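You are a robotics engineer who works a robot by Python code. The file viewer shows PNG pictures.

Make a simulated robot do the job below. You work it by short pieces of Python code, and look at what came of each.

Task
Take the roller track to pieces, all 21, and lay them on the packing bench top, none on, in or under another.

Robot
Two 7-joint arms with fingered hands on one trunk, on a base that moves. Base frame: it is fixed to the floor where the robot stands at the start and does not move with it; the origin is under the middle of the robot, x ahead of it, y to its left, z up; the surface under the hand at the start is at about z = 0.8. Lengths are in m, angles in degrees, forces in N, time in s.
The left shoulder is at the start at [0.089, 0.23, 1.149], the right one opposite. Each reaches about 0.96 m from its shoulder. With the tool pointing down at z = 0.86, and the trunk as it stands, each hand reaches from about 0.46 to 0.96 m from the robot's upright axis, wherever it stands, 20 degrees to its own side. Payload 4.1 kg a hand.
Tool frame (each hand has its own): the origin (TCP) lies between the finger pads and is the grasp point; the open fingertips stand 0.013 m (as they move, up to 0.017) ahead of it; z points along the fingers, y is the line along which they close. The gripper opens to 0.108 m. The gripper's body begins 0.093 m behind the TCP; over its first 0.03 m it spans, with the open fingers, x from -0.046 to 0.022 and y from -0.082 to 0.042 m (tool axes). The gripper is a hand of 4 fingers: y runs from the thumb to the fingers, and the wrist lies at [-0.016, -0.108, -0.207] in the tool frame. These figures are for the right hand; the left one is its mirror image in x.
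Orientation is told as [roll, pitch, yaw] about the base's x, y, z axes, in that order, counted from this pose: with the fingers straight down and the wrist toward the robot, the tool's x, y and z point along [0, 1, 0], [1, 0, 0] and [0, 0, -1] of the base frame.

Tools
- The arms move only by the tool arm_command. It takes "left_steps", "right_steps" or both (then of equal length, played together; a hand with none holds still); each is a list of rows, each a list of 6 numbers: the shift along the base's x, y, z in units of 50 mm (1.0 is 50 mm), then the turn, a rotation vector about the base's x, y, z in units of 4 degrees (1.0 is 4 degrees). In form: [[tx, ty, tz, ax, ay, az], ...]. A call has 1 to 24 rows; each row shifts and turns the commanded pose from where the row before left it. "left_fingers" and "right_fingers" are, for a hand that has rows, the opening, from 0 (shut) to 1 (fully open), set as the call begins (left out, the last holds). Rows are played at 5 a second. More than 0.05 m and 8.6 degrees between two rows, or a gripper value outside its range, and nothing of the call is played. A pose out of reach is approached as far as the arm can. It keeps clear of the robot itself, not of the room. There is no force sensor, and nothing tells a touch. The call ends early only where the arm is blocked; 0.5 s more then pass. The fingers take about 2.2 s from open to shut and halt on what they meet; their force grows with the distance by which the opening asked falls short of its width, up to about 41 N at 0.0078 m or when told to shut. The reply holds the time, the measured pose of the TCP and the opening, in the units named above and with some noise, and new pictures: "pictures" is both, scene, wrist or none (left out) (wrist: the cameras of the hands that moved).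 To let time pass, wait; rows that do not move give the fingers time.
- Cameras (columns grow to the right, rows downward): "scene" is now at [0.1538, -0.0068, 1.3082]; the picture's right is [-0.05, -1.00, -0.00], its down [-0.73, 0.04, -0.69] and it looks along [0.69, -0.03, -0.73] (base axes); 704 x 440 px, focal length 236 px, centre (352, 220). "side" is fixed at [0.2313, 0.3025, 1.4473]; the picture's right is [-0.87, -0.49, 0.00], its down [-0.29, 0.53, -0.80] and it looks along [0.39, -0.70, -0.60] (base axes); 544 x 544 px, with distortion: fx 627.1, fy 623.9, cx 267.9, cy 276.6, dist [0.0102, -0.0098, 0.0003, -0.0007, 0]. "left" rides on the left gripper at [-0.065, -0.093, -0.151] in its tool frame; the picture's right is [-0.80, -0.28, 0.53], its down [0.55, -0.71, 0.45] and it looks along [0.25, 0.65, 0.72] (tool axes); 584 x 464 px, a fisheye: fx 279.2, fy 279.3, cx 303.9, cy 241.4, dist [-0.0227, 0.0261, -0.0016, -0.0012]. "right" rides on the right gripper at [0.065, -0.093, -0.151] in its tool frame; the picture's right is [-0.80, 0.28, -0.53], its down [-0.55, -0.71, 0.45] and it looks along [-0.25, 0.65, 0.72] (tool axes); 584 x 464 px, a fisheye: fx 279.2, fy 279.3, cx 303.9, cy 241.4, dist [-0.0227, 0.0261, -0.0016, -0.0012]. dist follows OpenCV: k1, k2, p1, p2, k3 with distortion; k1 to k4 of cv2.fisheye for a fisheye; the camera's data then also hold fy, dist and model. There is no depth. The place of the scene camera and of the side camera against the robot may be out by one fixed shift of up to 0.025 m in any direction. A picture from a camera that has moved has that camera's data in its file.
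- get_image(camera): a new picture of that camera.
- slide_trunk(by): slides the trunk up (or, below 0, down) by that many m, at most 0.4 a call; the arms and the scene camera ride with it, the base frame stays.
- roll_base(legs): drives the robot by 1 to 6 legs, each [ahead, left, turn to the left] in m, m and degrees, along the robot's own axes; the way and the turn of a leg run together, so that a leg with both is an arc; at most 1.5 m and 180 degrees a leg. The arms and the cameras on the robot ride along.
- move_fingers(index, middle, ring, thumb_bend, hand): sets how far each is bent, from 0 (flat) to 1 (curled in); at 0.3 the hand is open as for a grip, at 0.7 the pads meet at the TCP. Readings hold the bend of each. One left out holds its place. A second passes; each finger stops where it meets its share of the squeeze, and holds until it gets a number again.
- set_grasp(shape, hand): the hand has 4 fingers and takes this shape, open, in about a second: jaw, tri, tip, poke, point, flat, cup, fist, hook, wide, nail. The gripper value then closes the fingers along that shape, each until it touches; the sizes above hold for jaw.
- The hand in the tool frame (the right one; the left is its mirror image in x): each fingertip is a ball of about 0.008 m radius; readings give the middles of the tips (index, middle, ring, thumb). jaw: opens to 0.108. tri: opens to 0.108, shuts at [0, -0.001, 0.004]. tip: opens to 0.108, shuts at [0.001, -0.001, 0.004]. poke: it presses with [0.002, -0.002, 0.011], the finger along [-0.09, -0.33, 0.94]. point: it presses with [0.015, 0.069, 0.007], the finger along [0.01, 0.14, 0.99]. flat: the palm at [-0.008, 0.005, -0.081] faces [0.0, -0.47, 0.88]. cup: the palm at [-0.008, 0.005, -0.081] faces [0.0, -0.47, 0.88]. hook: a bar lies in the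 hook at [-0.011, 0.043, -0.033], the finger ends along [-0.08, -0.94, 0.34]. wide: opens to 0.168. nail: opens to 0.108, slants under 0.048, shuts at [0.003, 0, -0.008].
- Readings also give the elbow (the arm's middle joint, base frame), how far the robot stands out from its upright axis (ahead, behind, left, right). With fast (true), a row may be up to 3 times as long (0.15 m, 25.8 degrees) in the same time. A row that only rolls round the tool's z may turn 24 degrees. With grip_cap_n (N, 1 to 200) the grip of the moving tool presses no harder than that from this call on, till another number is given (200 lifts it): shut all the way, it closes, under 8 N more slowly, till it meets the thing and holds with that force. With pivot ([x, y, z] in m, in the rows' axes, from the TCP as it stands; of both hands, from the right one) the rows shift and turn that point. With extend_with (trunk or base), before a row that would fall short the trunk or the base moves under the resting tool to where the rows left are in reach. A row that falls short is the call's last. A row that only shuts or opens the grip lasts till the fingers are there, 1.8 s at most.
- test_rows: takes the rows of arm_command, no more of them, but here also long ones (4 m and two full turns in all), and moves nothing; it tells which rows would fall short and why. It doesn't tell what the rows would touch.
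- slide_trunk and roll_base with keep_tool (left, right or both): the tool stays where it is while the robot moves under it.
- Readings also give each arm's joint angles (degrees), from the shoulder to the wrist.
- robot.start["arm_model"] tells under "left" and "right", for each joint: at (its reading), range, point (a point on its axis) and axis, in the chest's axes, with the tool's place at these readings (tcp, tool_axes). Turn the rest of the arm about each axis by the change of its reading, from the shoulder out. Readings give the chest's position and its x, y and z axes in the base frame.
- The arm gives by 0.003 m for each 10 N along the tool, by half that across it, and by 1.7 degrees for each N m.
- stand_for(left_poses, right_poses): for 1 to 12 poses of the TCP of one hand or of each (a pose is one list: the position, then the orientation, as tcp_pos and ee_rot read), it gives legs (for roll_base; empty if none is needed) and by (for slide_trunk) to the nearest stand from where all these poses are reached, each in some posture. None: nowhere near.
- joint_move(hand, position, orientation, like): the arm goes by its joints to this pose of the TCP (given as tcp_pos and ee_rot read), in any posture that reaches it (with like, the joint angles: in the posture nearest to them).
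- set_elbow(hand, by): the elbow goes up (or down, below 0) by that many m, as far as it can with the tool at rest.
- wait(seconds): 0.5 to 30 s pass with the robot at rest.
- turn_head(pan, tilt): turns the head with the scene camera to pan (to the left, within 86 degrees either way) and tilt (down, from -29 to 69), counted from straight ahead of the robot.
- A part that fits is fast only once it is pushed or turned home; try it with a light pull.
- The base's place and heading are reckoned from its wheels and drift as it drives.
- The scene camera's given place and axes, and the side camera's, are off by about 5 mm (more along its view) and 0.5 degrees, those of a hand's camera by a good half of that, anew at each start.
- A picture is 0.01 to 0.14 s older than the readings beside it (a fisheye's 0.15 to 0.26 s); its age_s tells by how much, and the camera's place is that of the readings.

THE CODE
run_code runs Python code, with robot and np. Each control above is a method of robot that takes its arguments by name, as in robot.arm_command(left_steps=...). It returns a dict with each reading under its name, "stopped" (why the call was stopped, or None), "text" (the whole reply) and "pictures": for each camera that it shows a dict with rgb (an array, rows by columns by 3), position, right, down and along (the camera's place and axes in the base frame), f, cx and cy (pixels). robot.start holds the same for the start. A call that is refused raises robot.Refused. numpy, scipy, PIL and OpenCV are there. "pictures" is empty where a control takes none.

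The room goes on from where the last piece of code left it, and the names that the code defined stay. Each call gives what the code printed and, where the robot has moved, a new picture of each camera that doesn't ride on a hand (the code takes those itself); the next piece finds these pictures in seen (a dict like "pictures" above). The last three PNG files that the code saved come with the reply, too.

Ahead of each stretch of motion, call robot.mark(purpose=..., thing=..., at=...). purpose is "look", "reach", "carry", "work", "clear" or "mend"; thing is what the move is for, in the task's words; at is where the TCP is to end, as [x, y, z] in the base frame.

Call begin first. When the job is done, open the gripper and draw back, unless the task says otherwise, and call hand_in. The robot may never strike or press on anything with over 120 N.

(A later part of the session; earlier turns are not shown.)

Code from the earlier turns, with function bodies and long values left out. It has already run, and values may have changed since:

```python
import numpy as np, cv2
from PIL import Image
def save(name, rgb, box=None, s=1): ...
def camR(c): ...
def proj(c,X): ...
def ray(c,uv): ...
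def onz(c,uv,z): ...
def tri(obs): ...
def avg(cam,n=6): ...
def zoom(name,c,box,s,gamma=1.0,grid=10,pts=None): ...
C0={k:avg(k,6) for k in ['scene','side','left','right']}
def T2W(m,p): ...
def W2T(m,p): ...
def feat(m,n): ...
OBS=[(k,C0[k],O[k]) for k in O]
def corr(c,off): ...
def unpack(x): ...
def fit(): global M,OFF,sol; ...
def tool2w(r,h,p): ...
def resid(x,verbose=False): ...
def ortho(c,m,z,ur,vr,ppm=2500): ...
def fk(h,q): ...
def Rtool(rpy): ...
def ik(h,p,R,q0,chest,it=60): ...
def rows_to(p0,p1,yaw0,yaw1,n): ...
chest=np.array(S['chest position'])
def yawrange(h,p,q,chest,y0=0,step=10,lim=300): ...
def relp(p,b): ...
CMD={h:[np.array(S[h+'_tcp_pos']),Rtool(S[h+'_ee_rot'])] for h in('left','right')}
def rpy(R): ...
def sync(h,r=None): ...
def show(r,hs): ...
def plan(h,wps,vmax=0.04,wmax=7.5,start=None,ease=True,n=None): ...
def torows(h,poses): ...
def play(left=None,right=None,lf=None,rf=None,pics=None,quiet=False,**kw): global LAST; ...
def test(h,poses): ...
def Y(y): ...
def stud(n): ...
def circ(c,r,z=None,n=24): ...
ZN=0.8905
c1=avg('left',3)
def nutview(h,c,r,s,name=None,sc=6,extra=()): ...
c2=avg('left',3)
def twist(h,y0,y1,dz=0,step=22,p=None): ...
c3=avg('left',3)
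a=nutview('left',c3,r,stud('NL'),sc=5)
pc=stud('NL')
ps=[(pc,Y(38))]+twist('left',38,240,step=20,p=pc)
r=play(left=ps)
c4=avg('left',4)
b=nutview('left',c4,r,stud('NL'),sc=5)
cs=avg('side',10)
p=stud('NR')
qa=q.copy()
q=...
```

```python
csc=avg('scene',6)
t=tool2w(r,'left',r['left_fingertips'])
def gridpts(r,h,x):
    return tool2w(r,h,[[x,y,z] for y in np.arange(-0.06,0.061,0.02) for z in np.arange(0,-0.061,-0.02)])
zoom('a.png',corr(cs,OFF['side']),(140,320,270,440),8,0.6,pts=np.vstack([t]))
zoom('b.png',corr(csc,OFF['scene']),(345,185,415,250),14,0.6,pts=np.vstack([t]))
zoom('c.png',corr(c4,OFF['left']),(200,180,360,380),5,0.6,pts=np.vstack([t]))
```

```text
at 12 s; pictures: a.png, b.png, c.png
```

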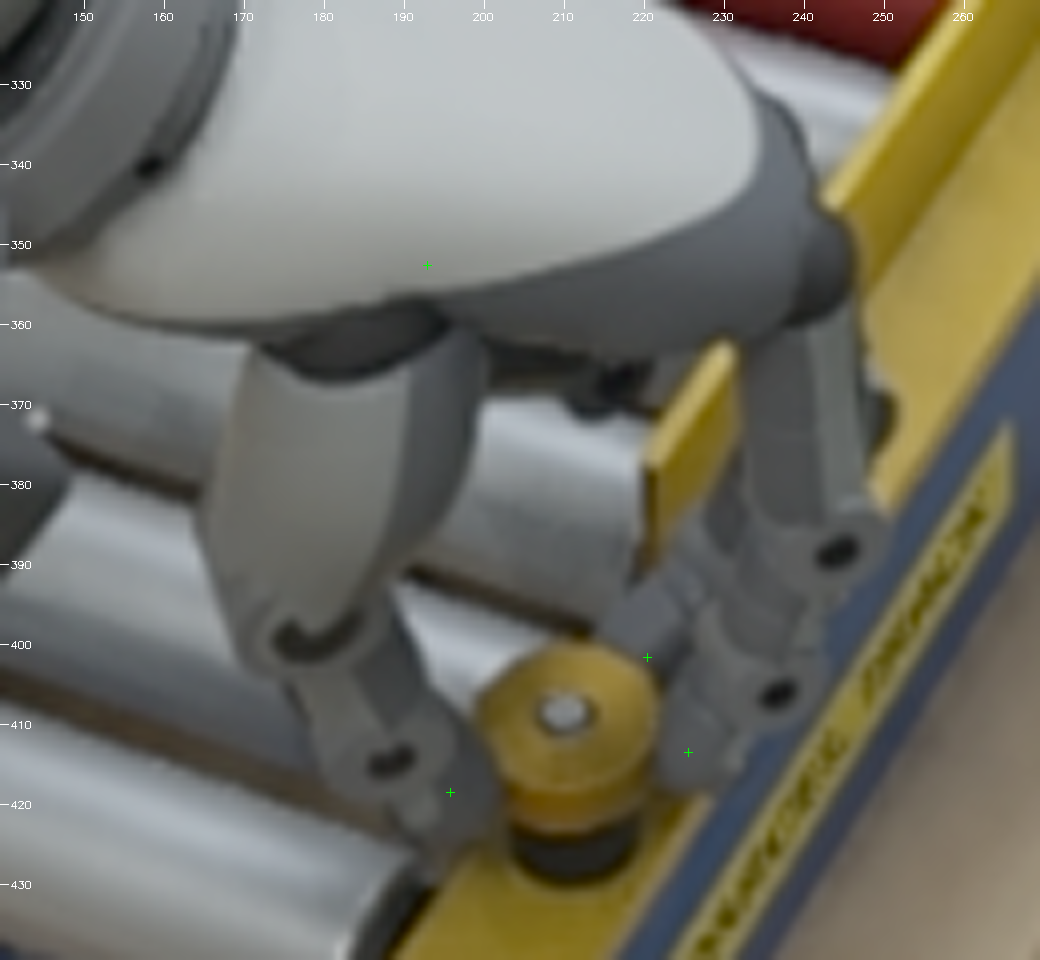

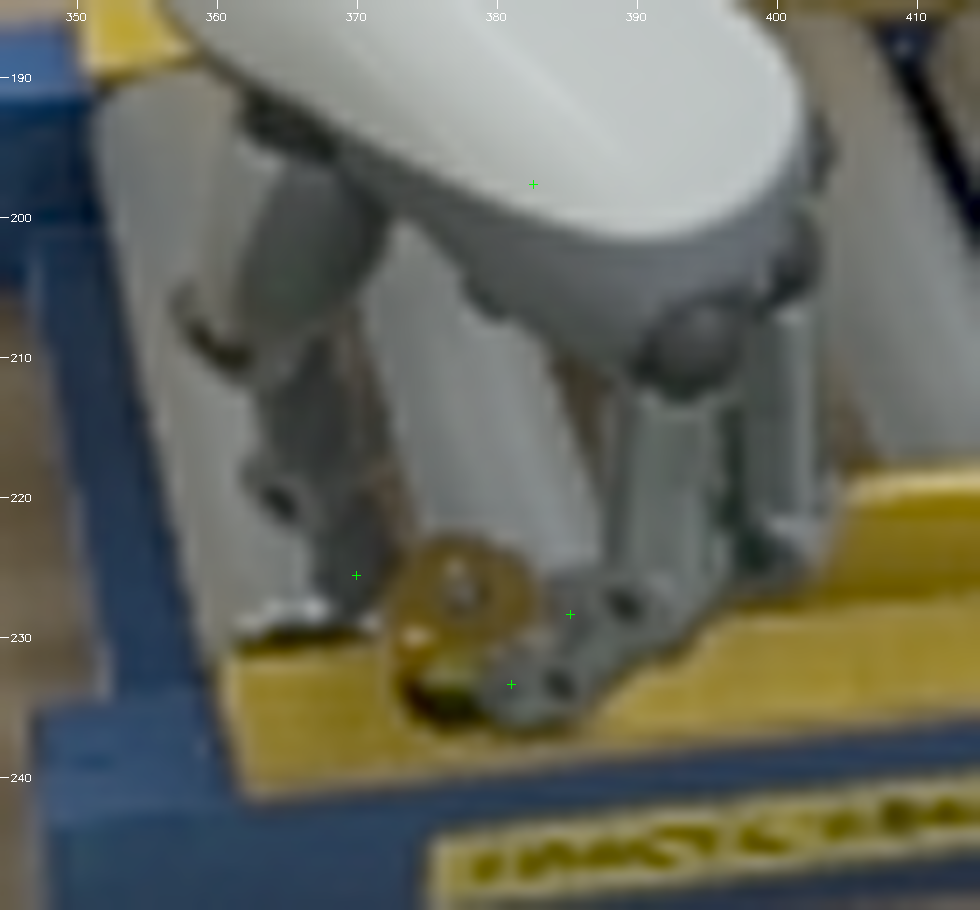

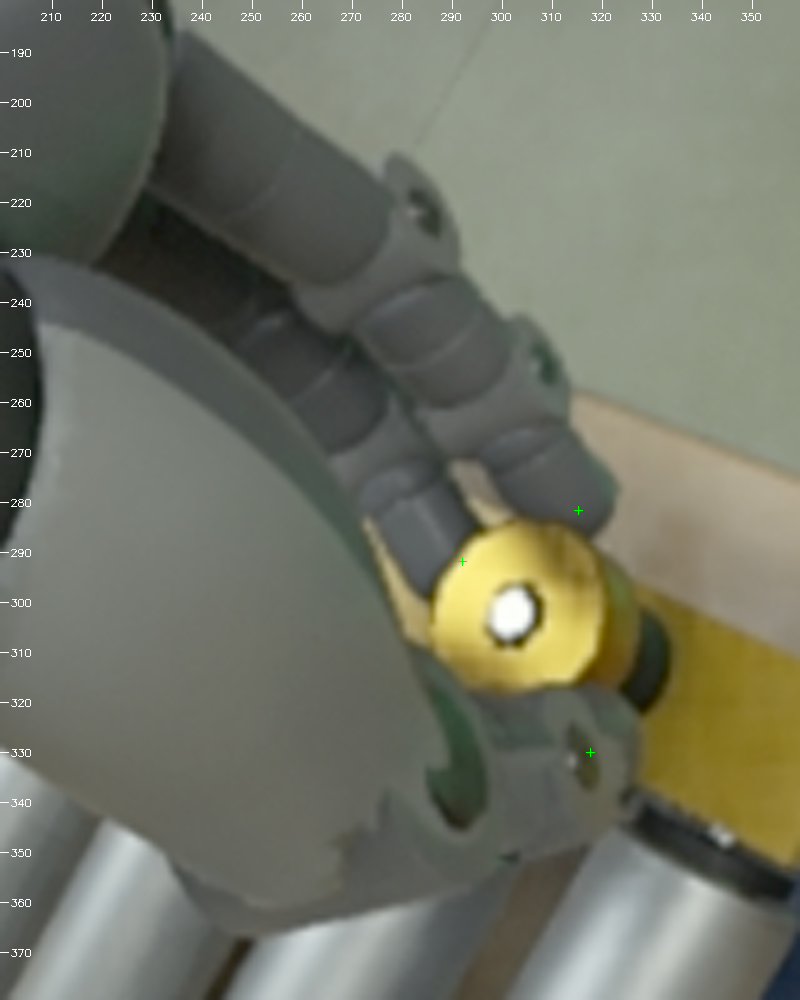

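```python
Rt=Rtool(r['left_ee_rot']); pt=np.array(r['left_tcp_pos'])
for n,a,b,c in [('idx DIP',(236.7,406.2),(384.5,233.3),(308.5,252.5)),('idx PIP',(244.2,388.3),(389.2,227.8),(284.5,222)),('thumb IP',(188.7,414.7),(364.3,220.3),(316.5,330.5)),('thumb MP',(179,399),(360,209.5),(291,334))]:
    X,e=tri([(corr(cs,OFF['side']),np.array(a)),(corr(csc,OFF['scene']),np.array(b)),(corr(c4,OFF['left']),np.array(c))])
    print(n,np.round((X-pt)@Rt*1000,1),e)
```

```text
idx DIP [-18.3  23.5 -11.6] [array([ 0.4, -0.6]), array([-0.1, -0.1]), array([0.8, 0.7])]
idx PIP [-20.4  32.5 -37.5] [array([ 0.3, -0.4]), array([-0. , -0.2]), array([1.1, 0.5])]
thumb IP [ -8.9 -31.1 -19.5] [array([ 0.4, -0.2]), array([ 0.1, -0.2]), array([1.3, 0.7])]
thumb MP [-12.  -41.6 -52.8] [array([-0. ,  0.2]), array([ 0.2, -0.3]), array([ 1.3, -0.1])]
at 12 s; pictures: none, as the robot has not moved
```

```python
tgt=stud('NR'); tgt[2]=0.97
q,e=ik('right',tgt,Y(-85),[72,79,-82,128,68,-105,149],chest,60); print(np.round(q),e)
robot.mark(purpose='reach',thing='near right thumb nut',at=tgt.tolist())
LAST=robot.set_grasp(shape='tri',hand='right')
r=LAST=robot.joint_move(hand='right',position=tgt.tolist(),orientation=[0,0,-85],like=[float(a) for a in q])
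CMD['right']=[tgt.copy(),Y(-85)]
show(r,['right','left']); print(r['right_elbow'])
cr=avg('right',4)
zoom('a.png',corr(cr,OFF['right']),(120,160,420,464),4,0.7,grid=20,pts=np.vstack([tool2w(r,'right',r['right_fingertips']),stud('NR'),stud('FR')]))
```

```text
[  98.   82. -101.  128.   79. -101.  147.] 6.224208300077038e-16
right t 16.9 pos [0.5421, -0.417, 0.9704] rot [0.1, 0.1, -84.9] w 0.1054 err mm [-0.2  0.4  0.4] stopped None
   tips [[0.0102, 0.0606, 0.0043], [-0.0101, 0.0629, 0.0038], [-0.0268, -0.0087, -0.0599], [-0.0078, -0.0608, 0.0024]] q [95.6, 83.1, -96.3, 129.1, 78.9, -103.6, 147.3]
left t 16.9 pos [0.5118, -0.097, 0.8923] rot [0.0, 0.1, -120.0] w 0.0196 err mm [-1.7  0.4  1.5] stopped None
   tips [[-0.0091, 0.0129, 0.0045], [0.0099, 0.016, 0.0044], [0.0273, -0.0055, -0.0708], [0.0009, -0.02, 0.0037]] q [95.8, 32.9, -100.4, 85.4, -37.3, 48.8, 104.4]
[0.2736, -0.5496, 1.2533]
at 17 s; pictures: scene, side, a.png
```

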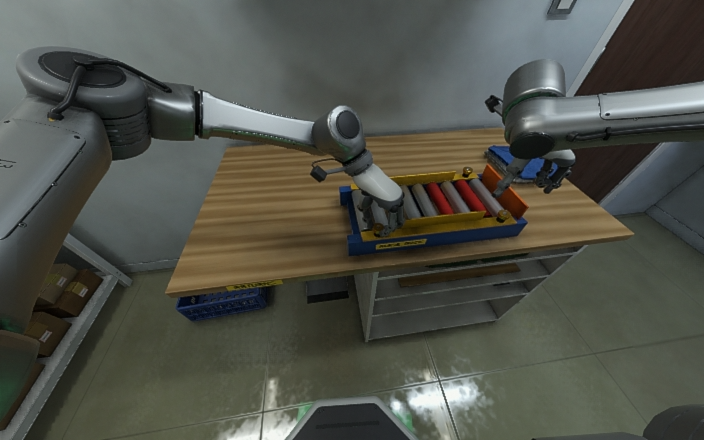

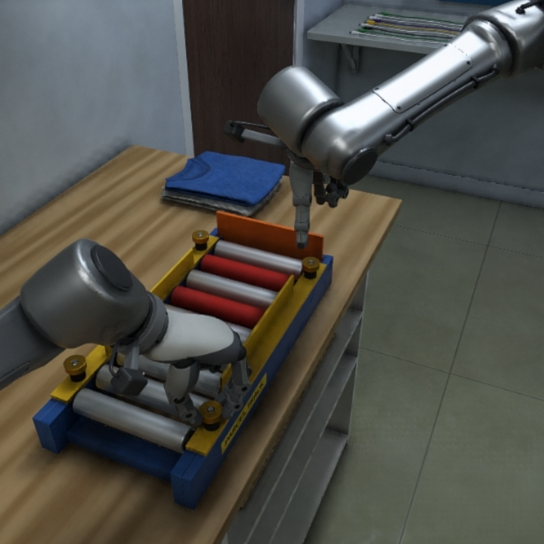

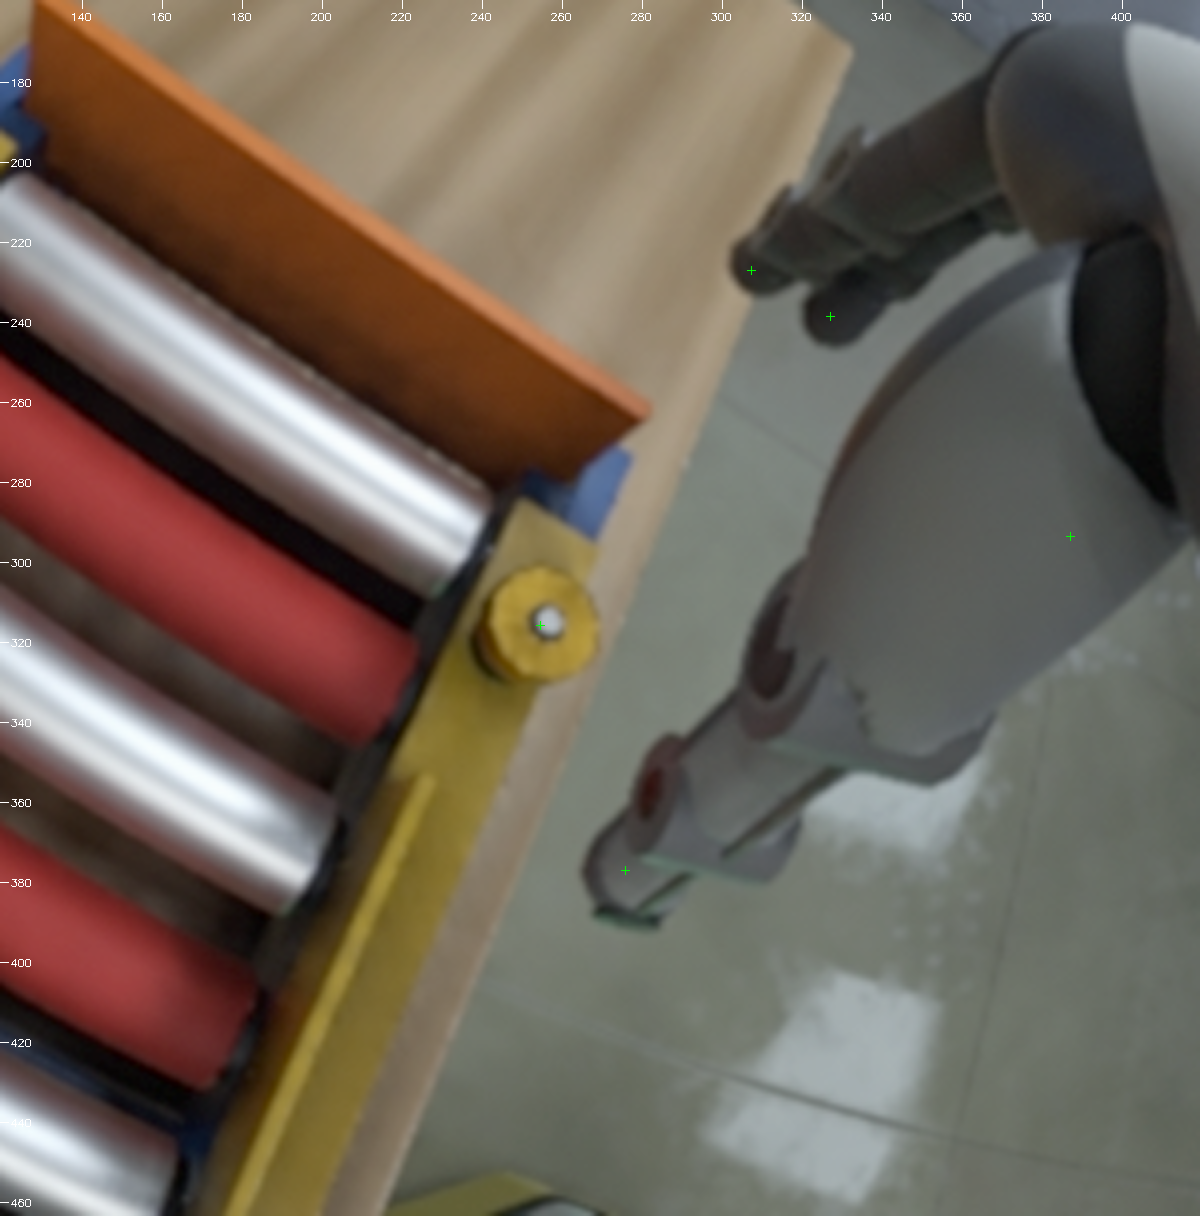

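```python
OBS.append(('right',cr,{'sNR':(256.8,314.8),'gNRo':(269,295.8),'gNRi':(250,284),'rNRot':(278,273.8),'eNR':(281.5,262.5),'fNR':(226.5,355)}))
OBS.append(('left',c1,{'sNL':(300,301.3)})); OBS.append(('left',c3,{'sNL':(301.2,299.3)})); OBS.append(('left',c4,{'sNL':(302,302)}))
fit()
pl=stud('NL'); pl[2]=ZN+0.0018
pr=stud('NR'); pr[2]=ZN+0.0005
hold=lambda h,n:[tuple(CMD[h])]*n
L=hold('left',2)+[(pl,Y(234))]+twist('left',234,-55,p=pl)
Rr=hold('right',7)+plan('right',[(pr,Y(-85))],vmax=0.015)
print(len(L),len(Rr),test('left',L),test('right',Rr+twist('right',-85,200,p=pr)))
robot.mark(purpose='work',thing='near thumb nuts',at=pr.tolist())
r=play(left=L,right=Rr,lf=0.33,rf=0.35)
c5=avg('left',3); c6=avg('right',3)
Image.fromarray(np.hstack([nutview('left',c5,r,stud('NL'),sc=5),nutview('right',c6,r,stud('NR'),sc=5)])).save('a.png')
```

```text
side rms 0.33 {}
left rms 0.33 {}
right rms 0.38 {}
scene rms 0.28 {}
left rms 0.45 {'gNLo': [-1.5, 0.4]}
right rms 0.51 {'fNR': [-0.0, -1.2]}
left rms 0.11 {}
left rms 0.03 {}
left rms 0.06 {}
left [ 0.6 -1.2]; left [ 0.1 -1.3]; left [-0.9 -0.9]; left [-4.  -2.1]; right [-0.   0.4]; right [-0.9 -0.6]; right [ 2.6 -0.4]; side [0.2 0.5]; side [-0.9  1. ]; side [-0.7  0.8]; side [0.4 0.4]; side [0.5 0.1]; scene [-0.1 -0.6]; scene [-0.8 -0.5]; scene [0.3 0.6]; scene [0.1 0.8]; left [0.8 2.1]; left [0.3 2.4]; 
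{'cx': (np.float64(0.6228), np.float64(0.0005)), 'cy': (np.float64(-0.2488), np.float64(0.0005)), 'psi': (np.float64(0.0891), np.float64(0.0018)), 'zb': (np.float64(0.8068), np.float64(0.001)), 'Wo': (np.float64(0.1085), np.float64(0.0003)), 'Wi': (np.float64(0.0828), np.float64(0.0003)), 'L': (np.float64(0.2336), np.float64(0.0004)), 'H': (np.float64(0.0544), np.float64(0.0005)), 'Lg': (np.float64(0.1994), np.float64(0.0004)), 'tg': (np.float64(0.006), np.float64(0.0004)), 'Lf': (np.float64(0.1141), np.float64(0.0003)), 'Hf': (np.float64(0.0907), np.float64(0.0006)), 'Uf': (np.float64(0.085), np.float64(0.0003)), 'Ls': (np.float64(0.1604), np.float64(0.0003)), 'Us': (np.float64(0.0955), np.float64(0.0003)), 'Hs': (np.float64(0.0882), np.float64(0.0006)), 'Ve': (np.float64(0.2183), np.float64(0.0006)), 'We': (np.float64(0.0944), np.float64(0.0004)), 'He': (np.float64(0.099), np.float64(0.0008))}
scene [11.1  3.9 -9. ] [-0.14  0.13  0.22]
side [12.9 -0.   2.7] [0.31 0.21 0.15]
left [ 1.  -0.8  5.6] [ 0.09  0.14 -0.03]
right [ 3.6  3.8 -6.3] [ 0.07 -0.11 -0.39]
sFL [ 0.7036 -0.0805  0.895 ]
sNL [ 0.5134 -0.0975  0.895 ]
sFR [ 0.7322 -0.4001  0.895 ]
sNR [ 0.5419 -0.4171  0.895 ]
18 14 every row is in reach every row is in reach
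left t 22.4 pos [0.5101, -0.0974, 0.8926] rot [0.0, 0.1, -55.5] w 0.0373 err mm [-3.3  0.1  0.3] stopped None
   tips [[-0.0105, 0.025, 0.0036], [0.0088, 0.0264, 0.0041], [0.0274, -0.0069, -0.0598], [0.0013, -0.026, 0.0029]] q [111.0, 34.4, -106.1, 104.9, -103.6, 29.1, -128.7]
right t 22.4 pos [0.5419, -0.4166, 0.891] rot [0.1, 0.1, -84.9] w 0.0374 err mm [-0.   0.5  0. ] stopped None
   tips [[0.0091, 0.0261, 0.0033], [-0.0097, 0.0265, 0.0045], [-0.0268, -0.0087, -0.0599], [-0.0019, -0.0265, 0.0033]] q [87.5, 79.6, -100.5, 128.7, 70.5, -97.8, 152.7]
at 22 s; pictures: scene, side, a.png
```

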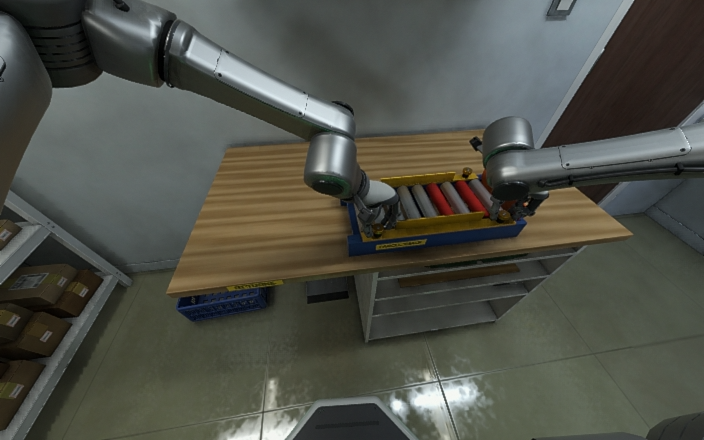

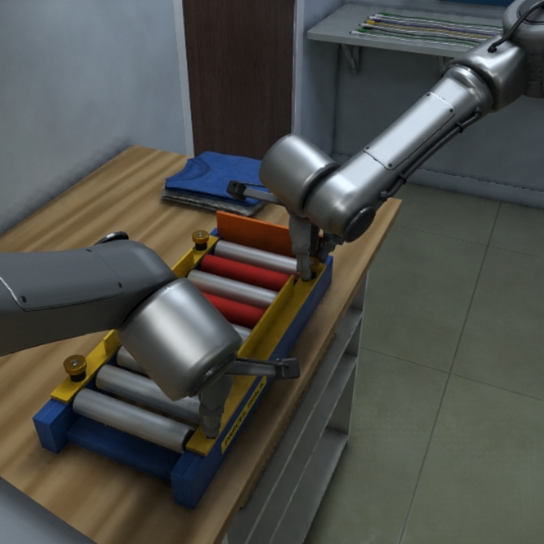

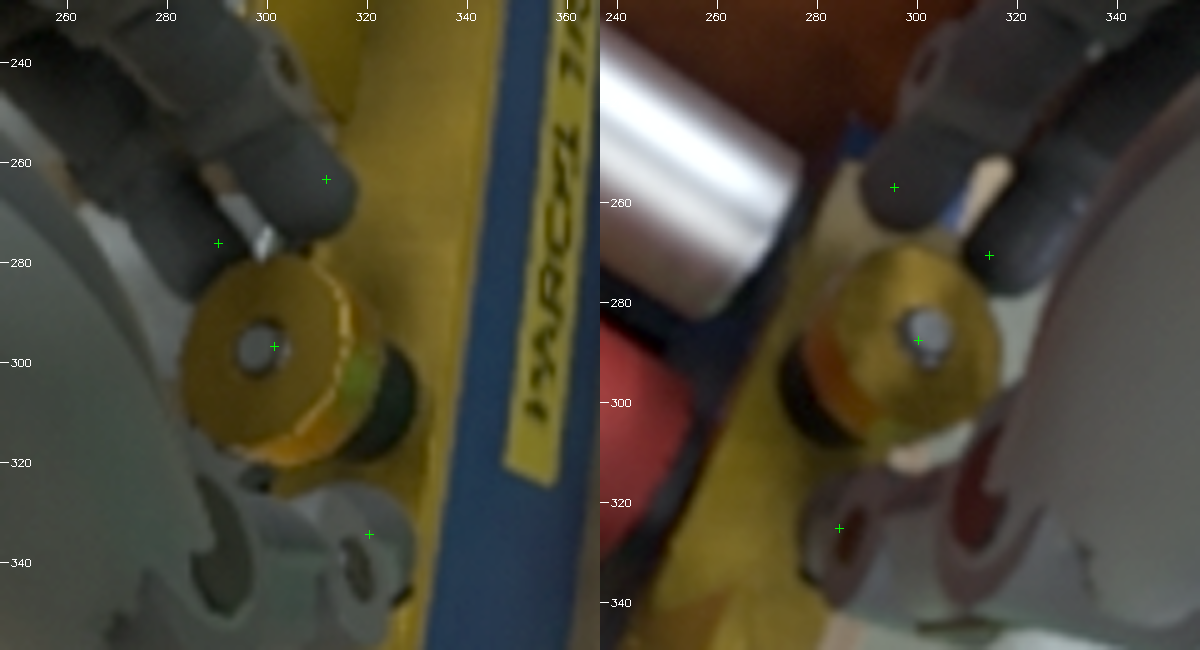

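```python
def syncp(h,k=1.0):
    CMD[h][0]=CMD[h][0]+k*(np.array(LAST[h+'_tcp_pos'])-CMD[h][0])
syncp('left'); 
pr2=pr+[0,0,0.0005]
r=play(left=[(pl,Y(-55))],right=[(pr2,Y(-85))],lf=0.0,rf=0.0,grip_cap_n=15)
try:
    r=play(left=twist('left',-55,235,dz=0.0012),right=twist('right',-85,205,dz=0.0012))
except robot.Refused as e:
    print('refused',e)
    r=play(left=twist('left',-55,235),right=twist('right',-85,205))
c5=avg('left',3); c6=avg('right',3); cs=avg('side',5)
Image.fromarray(np.hstack([nutview('left',c5,r,stud('NL'),sc=5),nutview('right',c6,r,stud('NR'),sc=5)])).save('a.png')
def sideview(cs,name='b.png',ns=('NL','NR')):
    ims=[]
    for n in ns:
        u,v=proj(corr(cs,OFF['side']),stud(n))[0].round().astype(int)
        for c in (C0['side'],cs): ims.append(zoom(None,c,(u-16,v-22,u+16,v+26),9,0.7,grid=5))
    Image.fromarray(np.hstack(ims)).save(name)
sideview(cs)
```

```text
left t 23.0 pos [0.5137, -0.0964, 0.8929] rot [0.0, 0.2, -55.1] w 0.0292 err mm [0.3 1.1 0.6] stopped None
   tips [[-0.0109, 0.0203, 0.0043], [0.0093, 0.0196, 0.0038], [0.0274, -0.0069, -0.0598], [0.0002, -0.0227, 0.0029]] q [110.8, 34.4, -106.3, 104.2, -102.9, 29.1, -129.3]
right t 23.0 pos [0.5419, -0.4164, 0.8912] rot [0.1, 0.1, -84.9] w 0.0276 err mm [-0.   0.7 -0.3] stopped None
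   tips [[0.0098, 0.0201, 0.0036], [-0.0098, 0.0206, 0.0043], [-0.0268, -0.0087, -0.0599], [-0.0014, -0.0219, 0.003]] q [87.5, 79.6, -100.5, 128.7, 70.5, -97.8, 152.7]
left t 26.8 pos [0.515, -0.0976, 0.8931] rot [-0.3, 0.1, -124.8] w 0.0185 err mm [ 1.6 -0.1 -0.4] stopped None
   tips [[-0.0103, 0.0161, 0.0035], [0.01, 0.0154, 0.0033], [0.0271, -0.0048, -0.071], [0.0014, -0.0191, 0.0027]] q [94.9, 31.5, -98.8, 82.6, -37.5, 53.7, 100.6]
right t 26.8 pos [0.542, -0.4167, 0.8927] rot [-0.6, 0.4, -155.2] w 0.0216 err mm [0.1 0.4 0. ] stopped None
   tips [[0.0095, 0.0173, 0.0039], [-0.0101, 0.0173, 0.0027], [-0.0267, -0.0048, -0.0711], [-0.0001, -0.0181, 0.0033]] q [86.0, 71.2, -91.0, 102.0, 112.0, -107.7, -158.8]
at 27 s; pictures: scene, side, a.png, b.png
```

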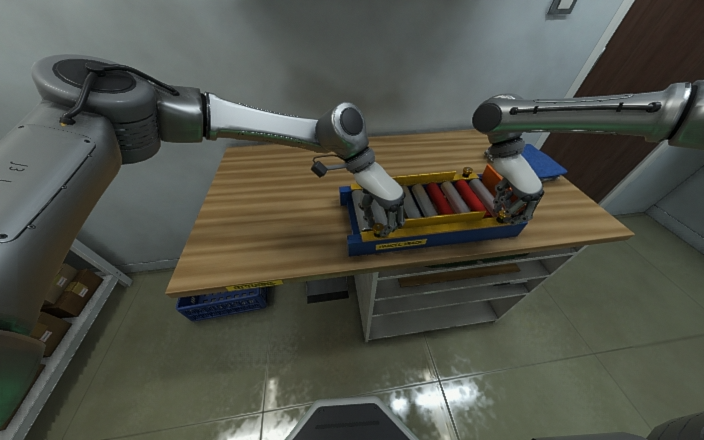

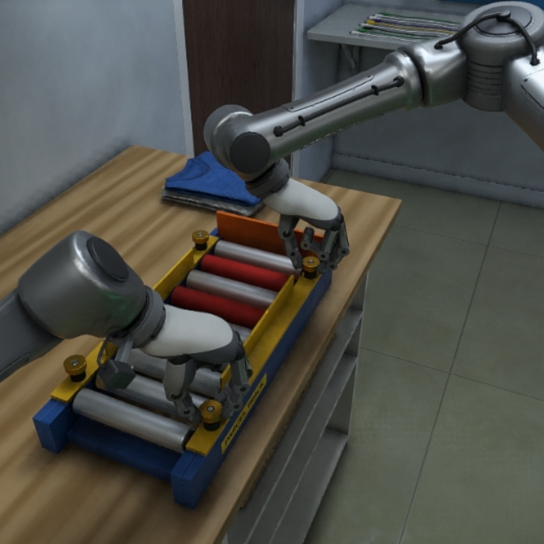

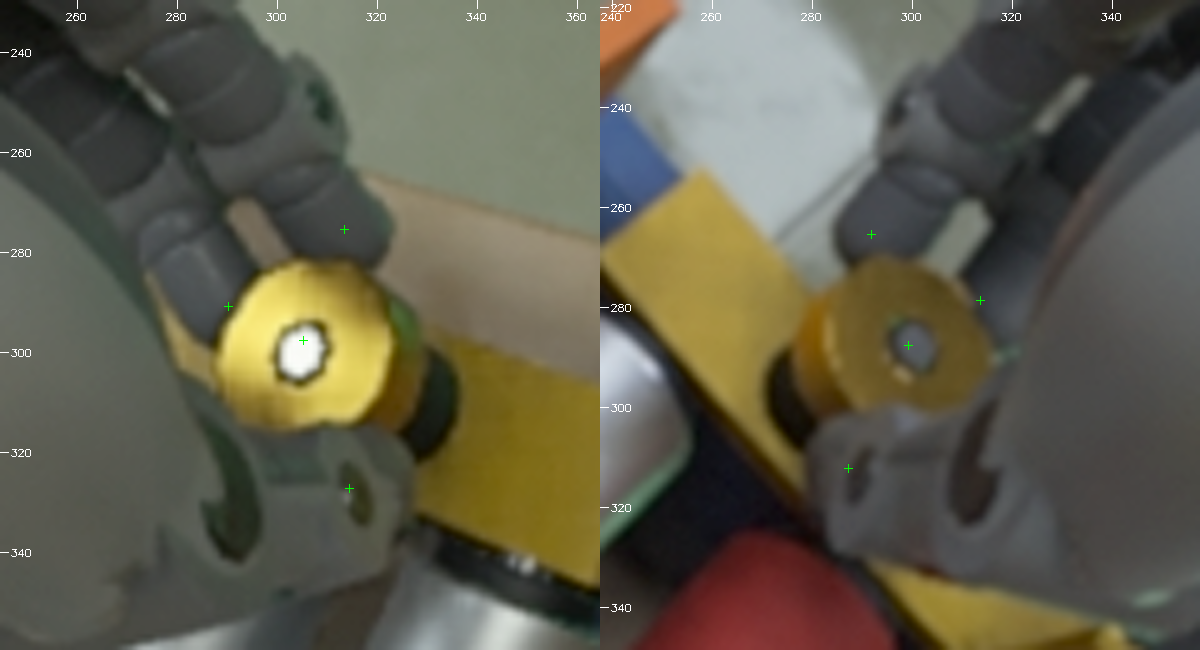

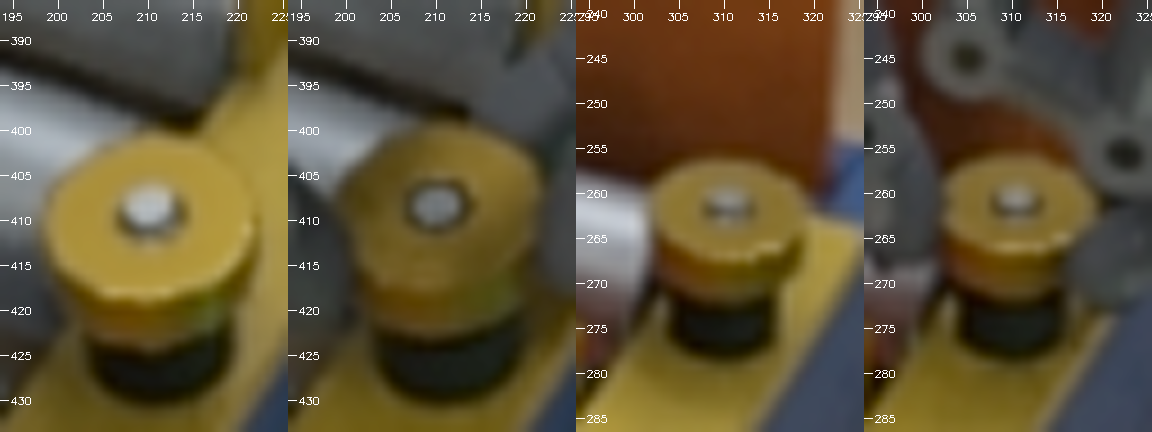

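```python
def tw(h,y0,y1,p1,step=23):
    p0=CMD[h][0].copy(); n=int(np.ceil(abs(y1-y0)/step))+1
    w=np.ones(n); w[0]=w[-1]=0.5; s=np.cumsum(w)/w.sum()
    return [(p0+(p1-p0)*f,Y(y0+(y1-y0)*f)) for f in s]
PITCH=0.00125
JOB={'left':dict(n='NL',y0=-55,y1=235,deg=590,bias=np.array([0.0013,0,0])),'right':dict(n='NR',y0=-85,y1=205,deg=290,bias=np.zeros(3))}
def nutp(h,extra=0):
    j=JOB[h]; p=stud(j['n']); p[2]=ZN+0.0008+j['deg']/360*PITCH+extra; return p
def back(hs):
    a={}
    for h in hs:
        j=JOB[h]; old=CMD[h][0].copy(); e=np.array(LAST[h+'_tcp_pos'])-old; e[2]=0
        CMD[h][0]=old+0.6*e
        a[h]=hold(h,1)+tw(h,j['y1'],j['y0'],nutp(h)+j['bias']); a[h[0]+'f']=0.33
    r=play(quiet=True,**a)
    for h in hs: print(h,'back: off stud mm',np.round((np.array(r[h+'_tcp_pos'])-nutp(h))*1000,1),'t',r['clock'],'q',r[h+'_joint angles'])
    return r
def stroke(hs,pull=0.0015):
    a={}
    for h in hs:
        j=JOB[h]; j['deg']+=j['y1']-j['y0']
        a[h]=hold(h,1)+tw(h,j['y0'],j['y1'],nutp(h,pull)); a[h[0]+'f']=0.0
    r=play(quiet=True,grip_cap_n=15,**a)
    for h in hs: print(h,'turned',JOB[h]['deg'],'off stud mm',np.round((np.array(r[h+'_tcp_pos'])-nutp(h))*1000,1),'w',r[h+'_gripper_width'],'t',r['clock'],'tips',r[h+'_fingertips'][:2],r[h+'_fingertips'][3])
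    return r
def look(hs=('left','right')):
    global cs
    cs=avg('side',5)
    Image.fromarray(np.hstack([nutview(h,avg(h,3),LAST,stud(JOB[h]['n']),sc=5) for h in hs])).save('a.png')
    sideview(cs,ns=[JOB[h]['n'] for h in hs])
B=('left','right')
back(B); stroke(B); look()
```

```text
left back: off stud mm [0.5 0.9 1.7] t 32.3 q [112.7, 34.1, -107.9, 104.3, -102.2, 27.4, -128.7]
right back: off stud mm [ 0.1 -0.2  1.4] t 32.3 q [87.6, 79.7, -99.8, 128.4, 71.1, -98.4, 152.3]
left turned 880 off stud mm [0.6 0.3 3. ] w 0.0186 t 36.9 tips [[-0.0092, 0.0161, 0.0039], [0.0096, 0.0158, 0.0037]] [0.0013, -0.0183, 0.0031]
right turned 580 off stud mm [ 0.2 -0.4  0.7] w 0.0215 t 36.9 tips [[0.01, 0.0163, 0.0041], [-0.0092, 0.0168, 0.0033]] [-0.0006, -0.0186, 0.0031]
at 37 s; pictures: scene, side, a.png, b.png
```

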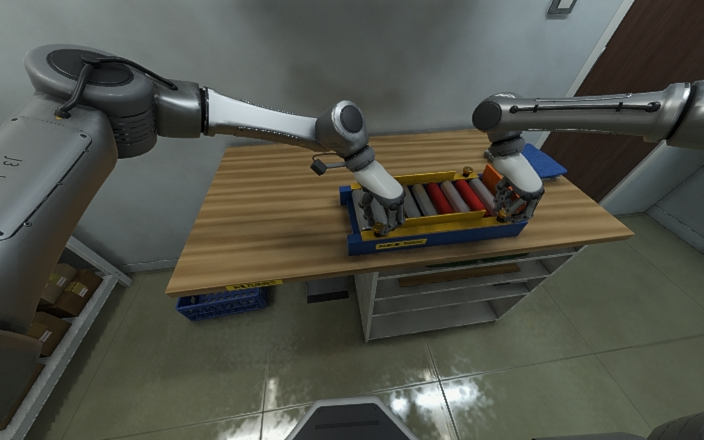

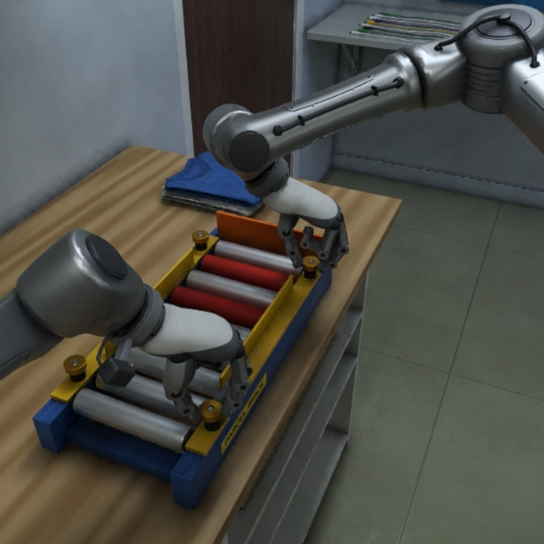

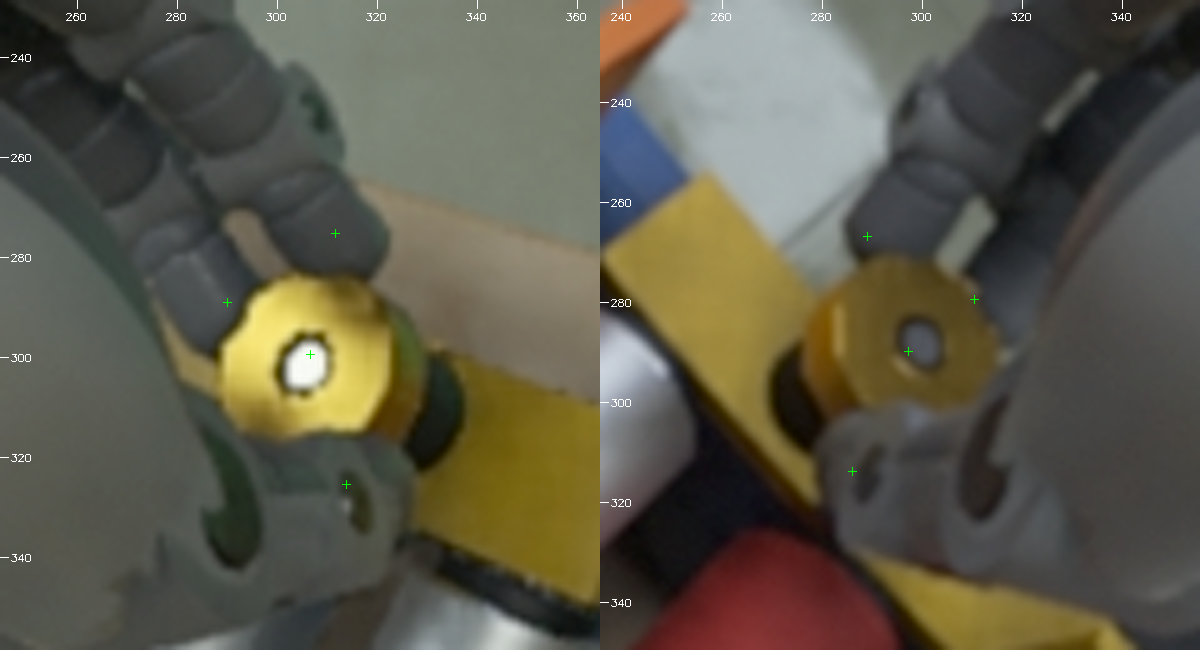

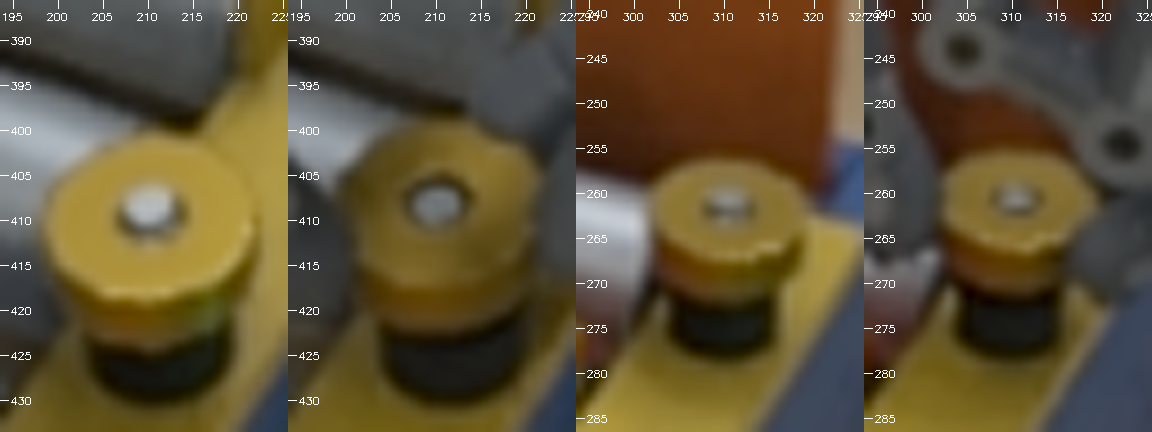

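```python
def edge(c,n):
    """height (mm, along the stud) of the nut's lower front edge, from the side camera"""
    cc=corr(c,OFF['side']); s=stud(n); d=cc['position']-s; d[2]=0; d/=np.linalg.norm(d); t=np.array([-d[1],d[0],0])
    zs=np.arange(-0.022,0.012,0.0002); prof=0
    for a in(-0.002,0,0.002):
        X=s+d*0.0132+t*a+np.outer(zs,[0,0,1]); p=proj(cc,X).astype(np.float32)
        im=cv2.remap(c['rgb'],p[None,:,0].copy(),p[None,:,1].copy(),cv2.INTER_LINEAR)[0].astype(float)
        prof=prof+(im[:,0]-im[:,2])/3
    i0=np.argmin(prof[:110]); hi=np.median(prof[i0+25:i0+60]) if i0+30<len(prof) else prof.max(); th=(prof[i0]+hi)/2
    i=i0+np.argmax(prof[i0:]>th)
    return round(zs[i]*1000,1)
E0={n:edge(C0['side'],n) for n in('NL','NR','FL','FR')}; print(E0, {n:edge(cs,n)-E0[n] for n in E0})
def back(hs):
    a={}
    for h in hs:
        j=JOB[h]; old=CMD[h][0].copy(); e=np.array(LAST[h+'_tcp_pos'])-old
        CMD[h][0]=old+0.6*e
        a[h]=hold(h,1)+tw(h,j['y1'],j['y0'],nutp(h)+j['bias']); a[h[0]+'f']=0.33
    r=play(quiet=True,**a)
    for h in hs: print(h,'back: off stud mm',np.round((np.array(r[h+'_tcp_pos'])-nutp(h))*1000,1),'t',r['clock'],'q',r[h+'_joint angles'])
    return r
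def rise(hs):
    c=avg('side',5); out={h:(round(edge(c,JOB[h]['n'])-E0[JOB[h]['n']],1),round(JOB[h]['deg']/360*PITCH*1000,1)) for h in hs}; print('   rise seen/expected',out); return out
for k in range(2):
    back(B); stroke(B); o=rise(B)
    if any(abs(a-b)>1.2 for a,b in o.values()): break
look()
```

```text
{'NL': np.float64(-11.8), 'NR': np.float64(-11.8), 'FL': np.float64(-11.2), 'FR': np.float64(-11.6)} {'NL': np.float64(2.8000000000000007), 'NR': np.float64(1.0), 'FL': np.float64(0.1999999999999993), 'FR': np.float64(-0.20000000000000107)}
left back: off stud mm [0.4 0.  0. ] t 41.8 q [112.5, 34.1, -107.8, 104.3, -102.1, 27.5, -129.0]
right back: off stud mm [-0.3  0.4  1.1] t 41.8 q [88.4, 79.8, -100.8, 128.7, 71.0, -97.9, 152.7]
left turned 1170 off stud mm [ 1.4 -0.7  1.1] w 0.0189 t 46.4 tips [[-0.0093, 0.0164, 0.0036], [0.0093, 0.0159, 0.004]] [0.0006, -0.02, 0.003]
right turned 870 off stud mm [ 0.4 -0.8  0.5] w 0.0196 t 46.4 tips [[0.0096, 0.0163, 0.0042], [-0.01, 0.0161, 0.0042]] [-0.001, -0.0194, 0.0014]
   rise seen/expected {'left': (np.float64(4.2), 4.1), 'right': (np.float64(1.2), 3.0)}
at 46 s; pictures: scene, side, a.png, b.png
```

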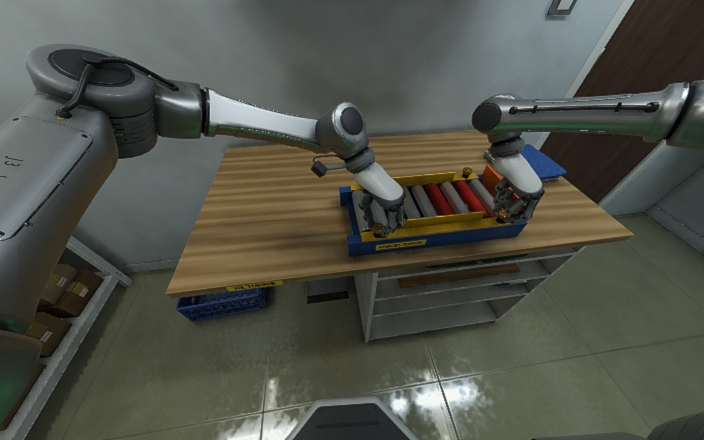

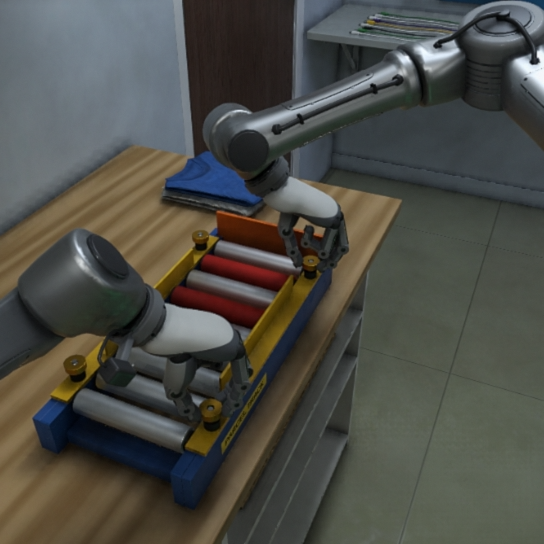

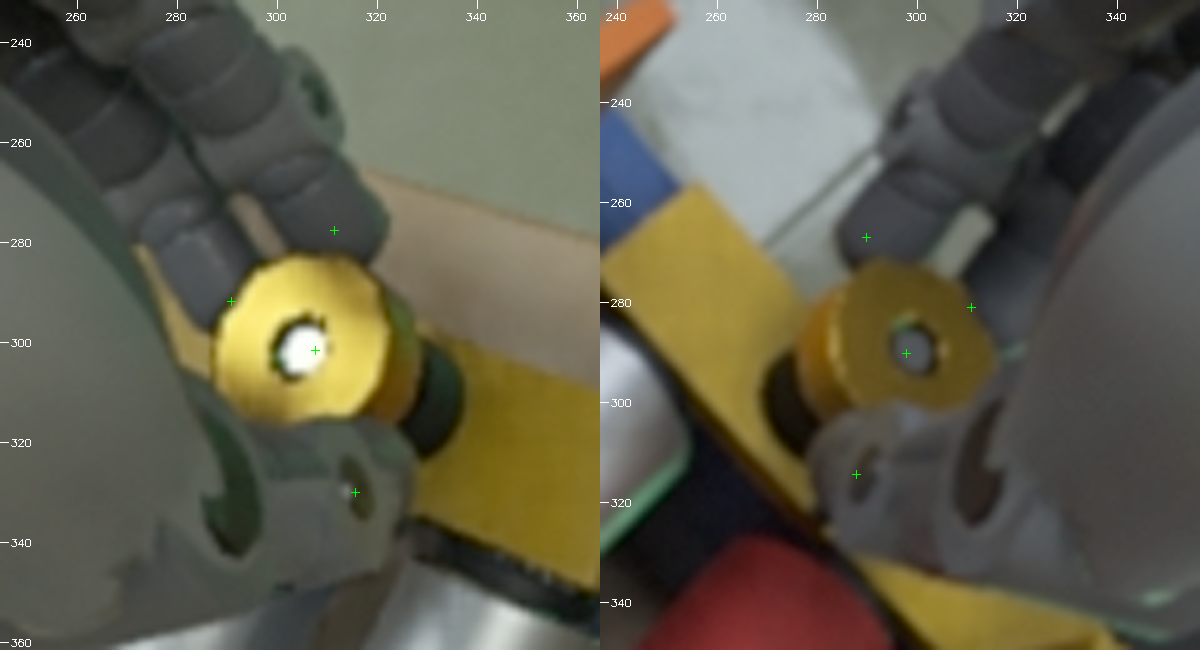

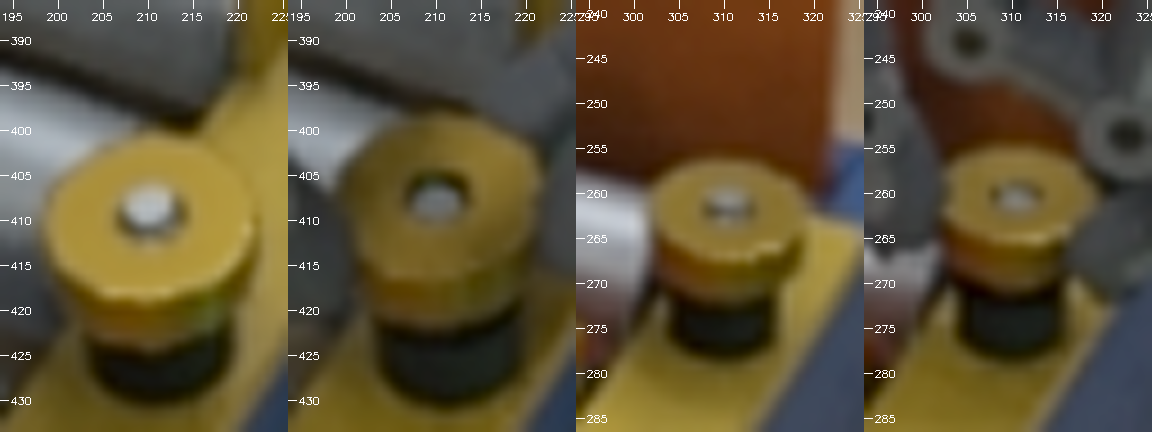

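```python
def edge(c,n,dbg=False):
    cc=corr(c,OFF['side']); s=stud(n); d=cc['position']-s; d[2]=0; d/=np.linalg.norm(d); t=np.array([-d[1],d[0],0])
    zs=np.arange(-0.022,0.014,0.0002); prof=0
    for a in(-0.002,0,0.002):
        X=s+d*0.0132+t*a+np.outer(zs,[0,0,1]); p=proj(cc,X).astype(np.float32)
        im=cv2.remap(c['rgb'],p[None,:,0].copy(),p[None,:,1].copy(),cv2.INTER_LINEAR)[0].astype(float)
        prof=prof+(im@[.3,.59,.11])/3
    if dbg: print(np.round(prof[::5]).astype(int))
    i0=np.argmin(prof[:120]); hi=np.median(prof[i0+20:i0+45]); th=(prof[i0]+hi)/2
    i=i0+np.argmax(prof[i0:]>th)
    return float(round(zs[i]*1000,1))
E0={n:edge(C0['side'],n,True) for n in('NL','NR','FL','FR')}; print(E0, {n:round(edge(cs,n,True)-E0[n],1) for n in E0})
for k in range(2):
    back(B); stroke(B); o=rise(B)
    if abs(o['left'][0]-o['left'][1])>1.2: break
look()
```

```text
[ 14   9   6   7   8   8   8   7   9  13  22  34  41  43  43  44  43  44
  52  69  98 121 123 121 119 118 117 116 114 110  97  83  74  75  98 120]
[10  6  7  8  8  8  8  7  8 12 20 28 37 41 42 42 42 45 51 70 89 88 87 85
 83 83 82 79 71 62 75 92 96 97 91 87]
[20 12  8  9  9 10  9 10  9 10 15 25 38 47 51 52 52 52 54 61 73 77 68 60
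 56 54 54 60 74 89 85 71 60 56 62 65]
[10  9  9  9  9  9  9  8  7 11 16 28 40 45 48 49 49 49 52 59 69 81 84 78
 77 78 84 92 89 82 83 88 86 83 79 76]
[12  9  9 11 11 11 11 12 11 10  8  6  6 10 17 27 36 40 40 41 41 42 44 50
 57 60 61 61 62 61 62 63 64 64 63 64]
[10  8  9 10 11 11 11 10  9  7  6  7 13 22 33 38 41 41 41 40 40 46 56 76
 87 81 77 75 74 75 79 83 76 70 67 68]
[14  7  5  6  6  7  7  6  6  7 13 22 34 41 44 45 46 47 50 57 67 72 64 58
 54 53 53 59 71 83 79 67 58 56 61 64]
[ 10   9   9   9  10  10   9   9   8  12  17  29  41  45  48  48  48  50
  53  61  71  83  85  78  77  79  88 100  94  83  83  86  85  83  78  75]
{'NL': -16.2, 'NR': -20.2, 'FL': -19.0, 'FR': -11.0} {'NL': 9.0, 'NR': 11.4, 'FL': -0.2, 'FR': 0.0}
left back: off stud mm [-1.2  1.3  0.9] t 51.3 q [112.3, 34.3, -107.2, 104.5, -102.3, 28.3, -128.9]
right back: off stud mm [-0.9 -1.   1.3] t 51.3 q [89.3, 79.8, -101.6, 128.5, 71.5, -97.4, 152.6]
left turned 1460 off stud mm [-0.7  1.   1.9] w 0.0213 t 55.9 tips [[-0.01, 0.0166, 0.0042], [0.0102, 0.0164, 0.0037]] [0.0002, -0.0187, 0.0026]
right turned 1160 off stud mm [ 0.2 -1.6  1.3] w 0.0199 t 55.9 tips [[0.0089, 0.0168, 0.0046], [-0.0096, 0.0156, 0.0045]] [-0.0016, -0.0191, 0.0024]
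   rise seen/expected {'left': (9.4, 5.1), 'right': (12.2, 4.0)}
at 56 s; pictures: scene, side, a.png, b.png
```

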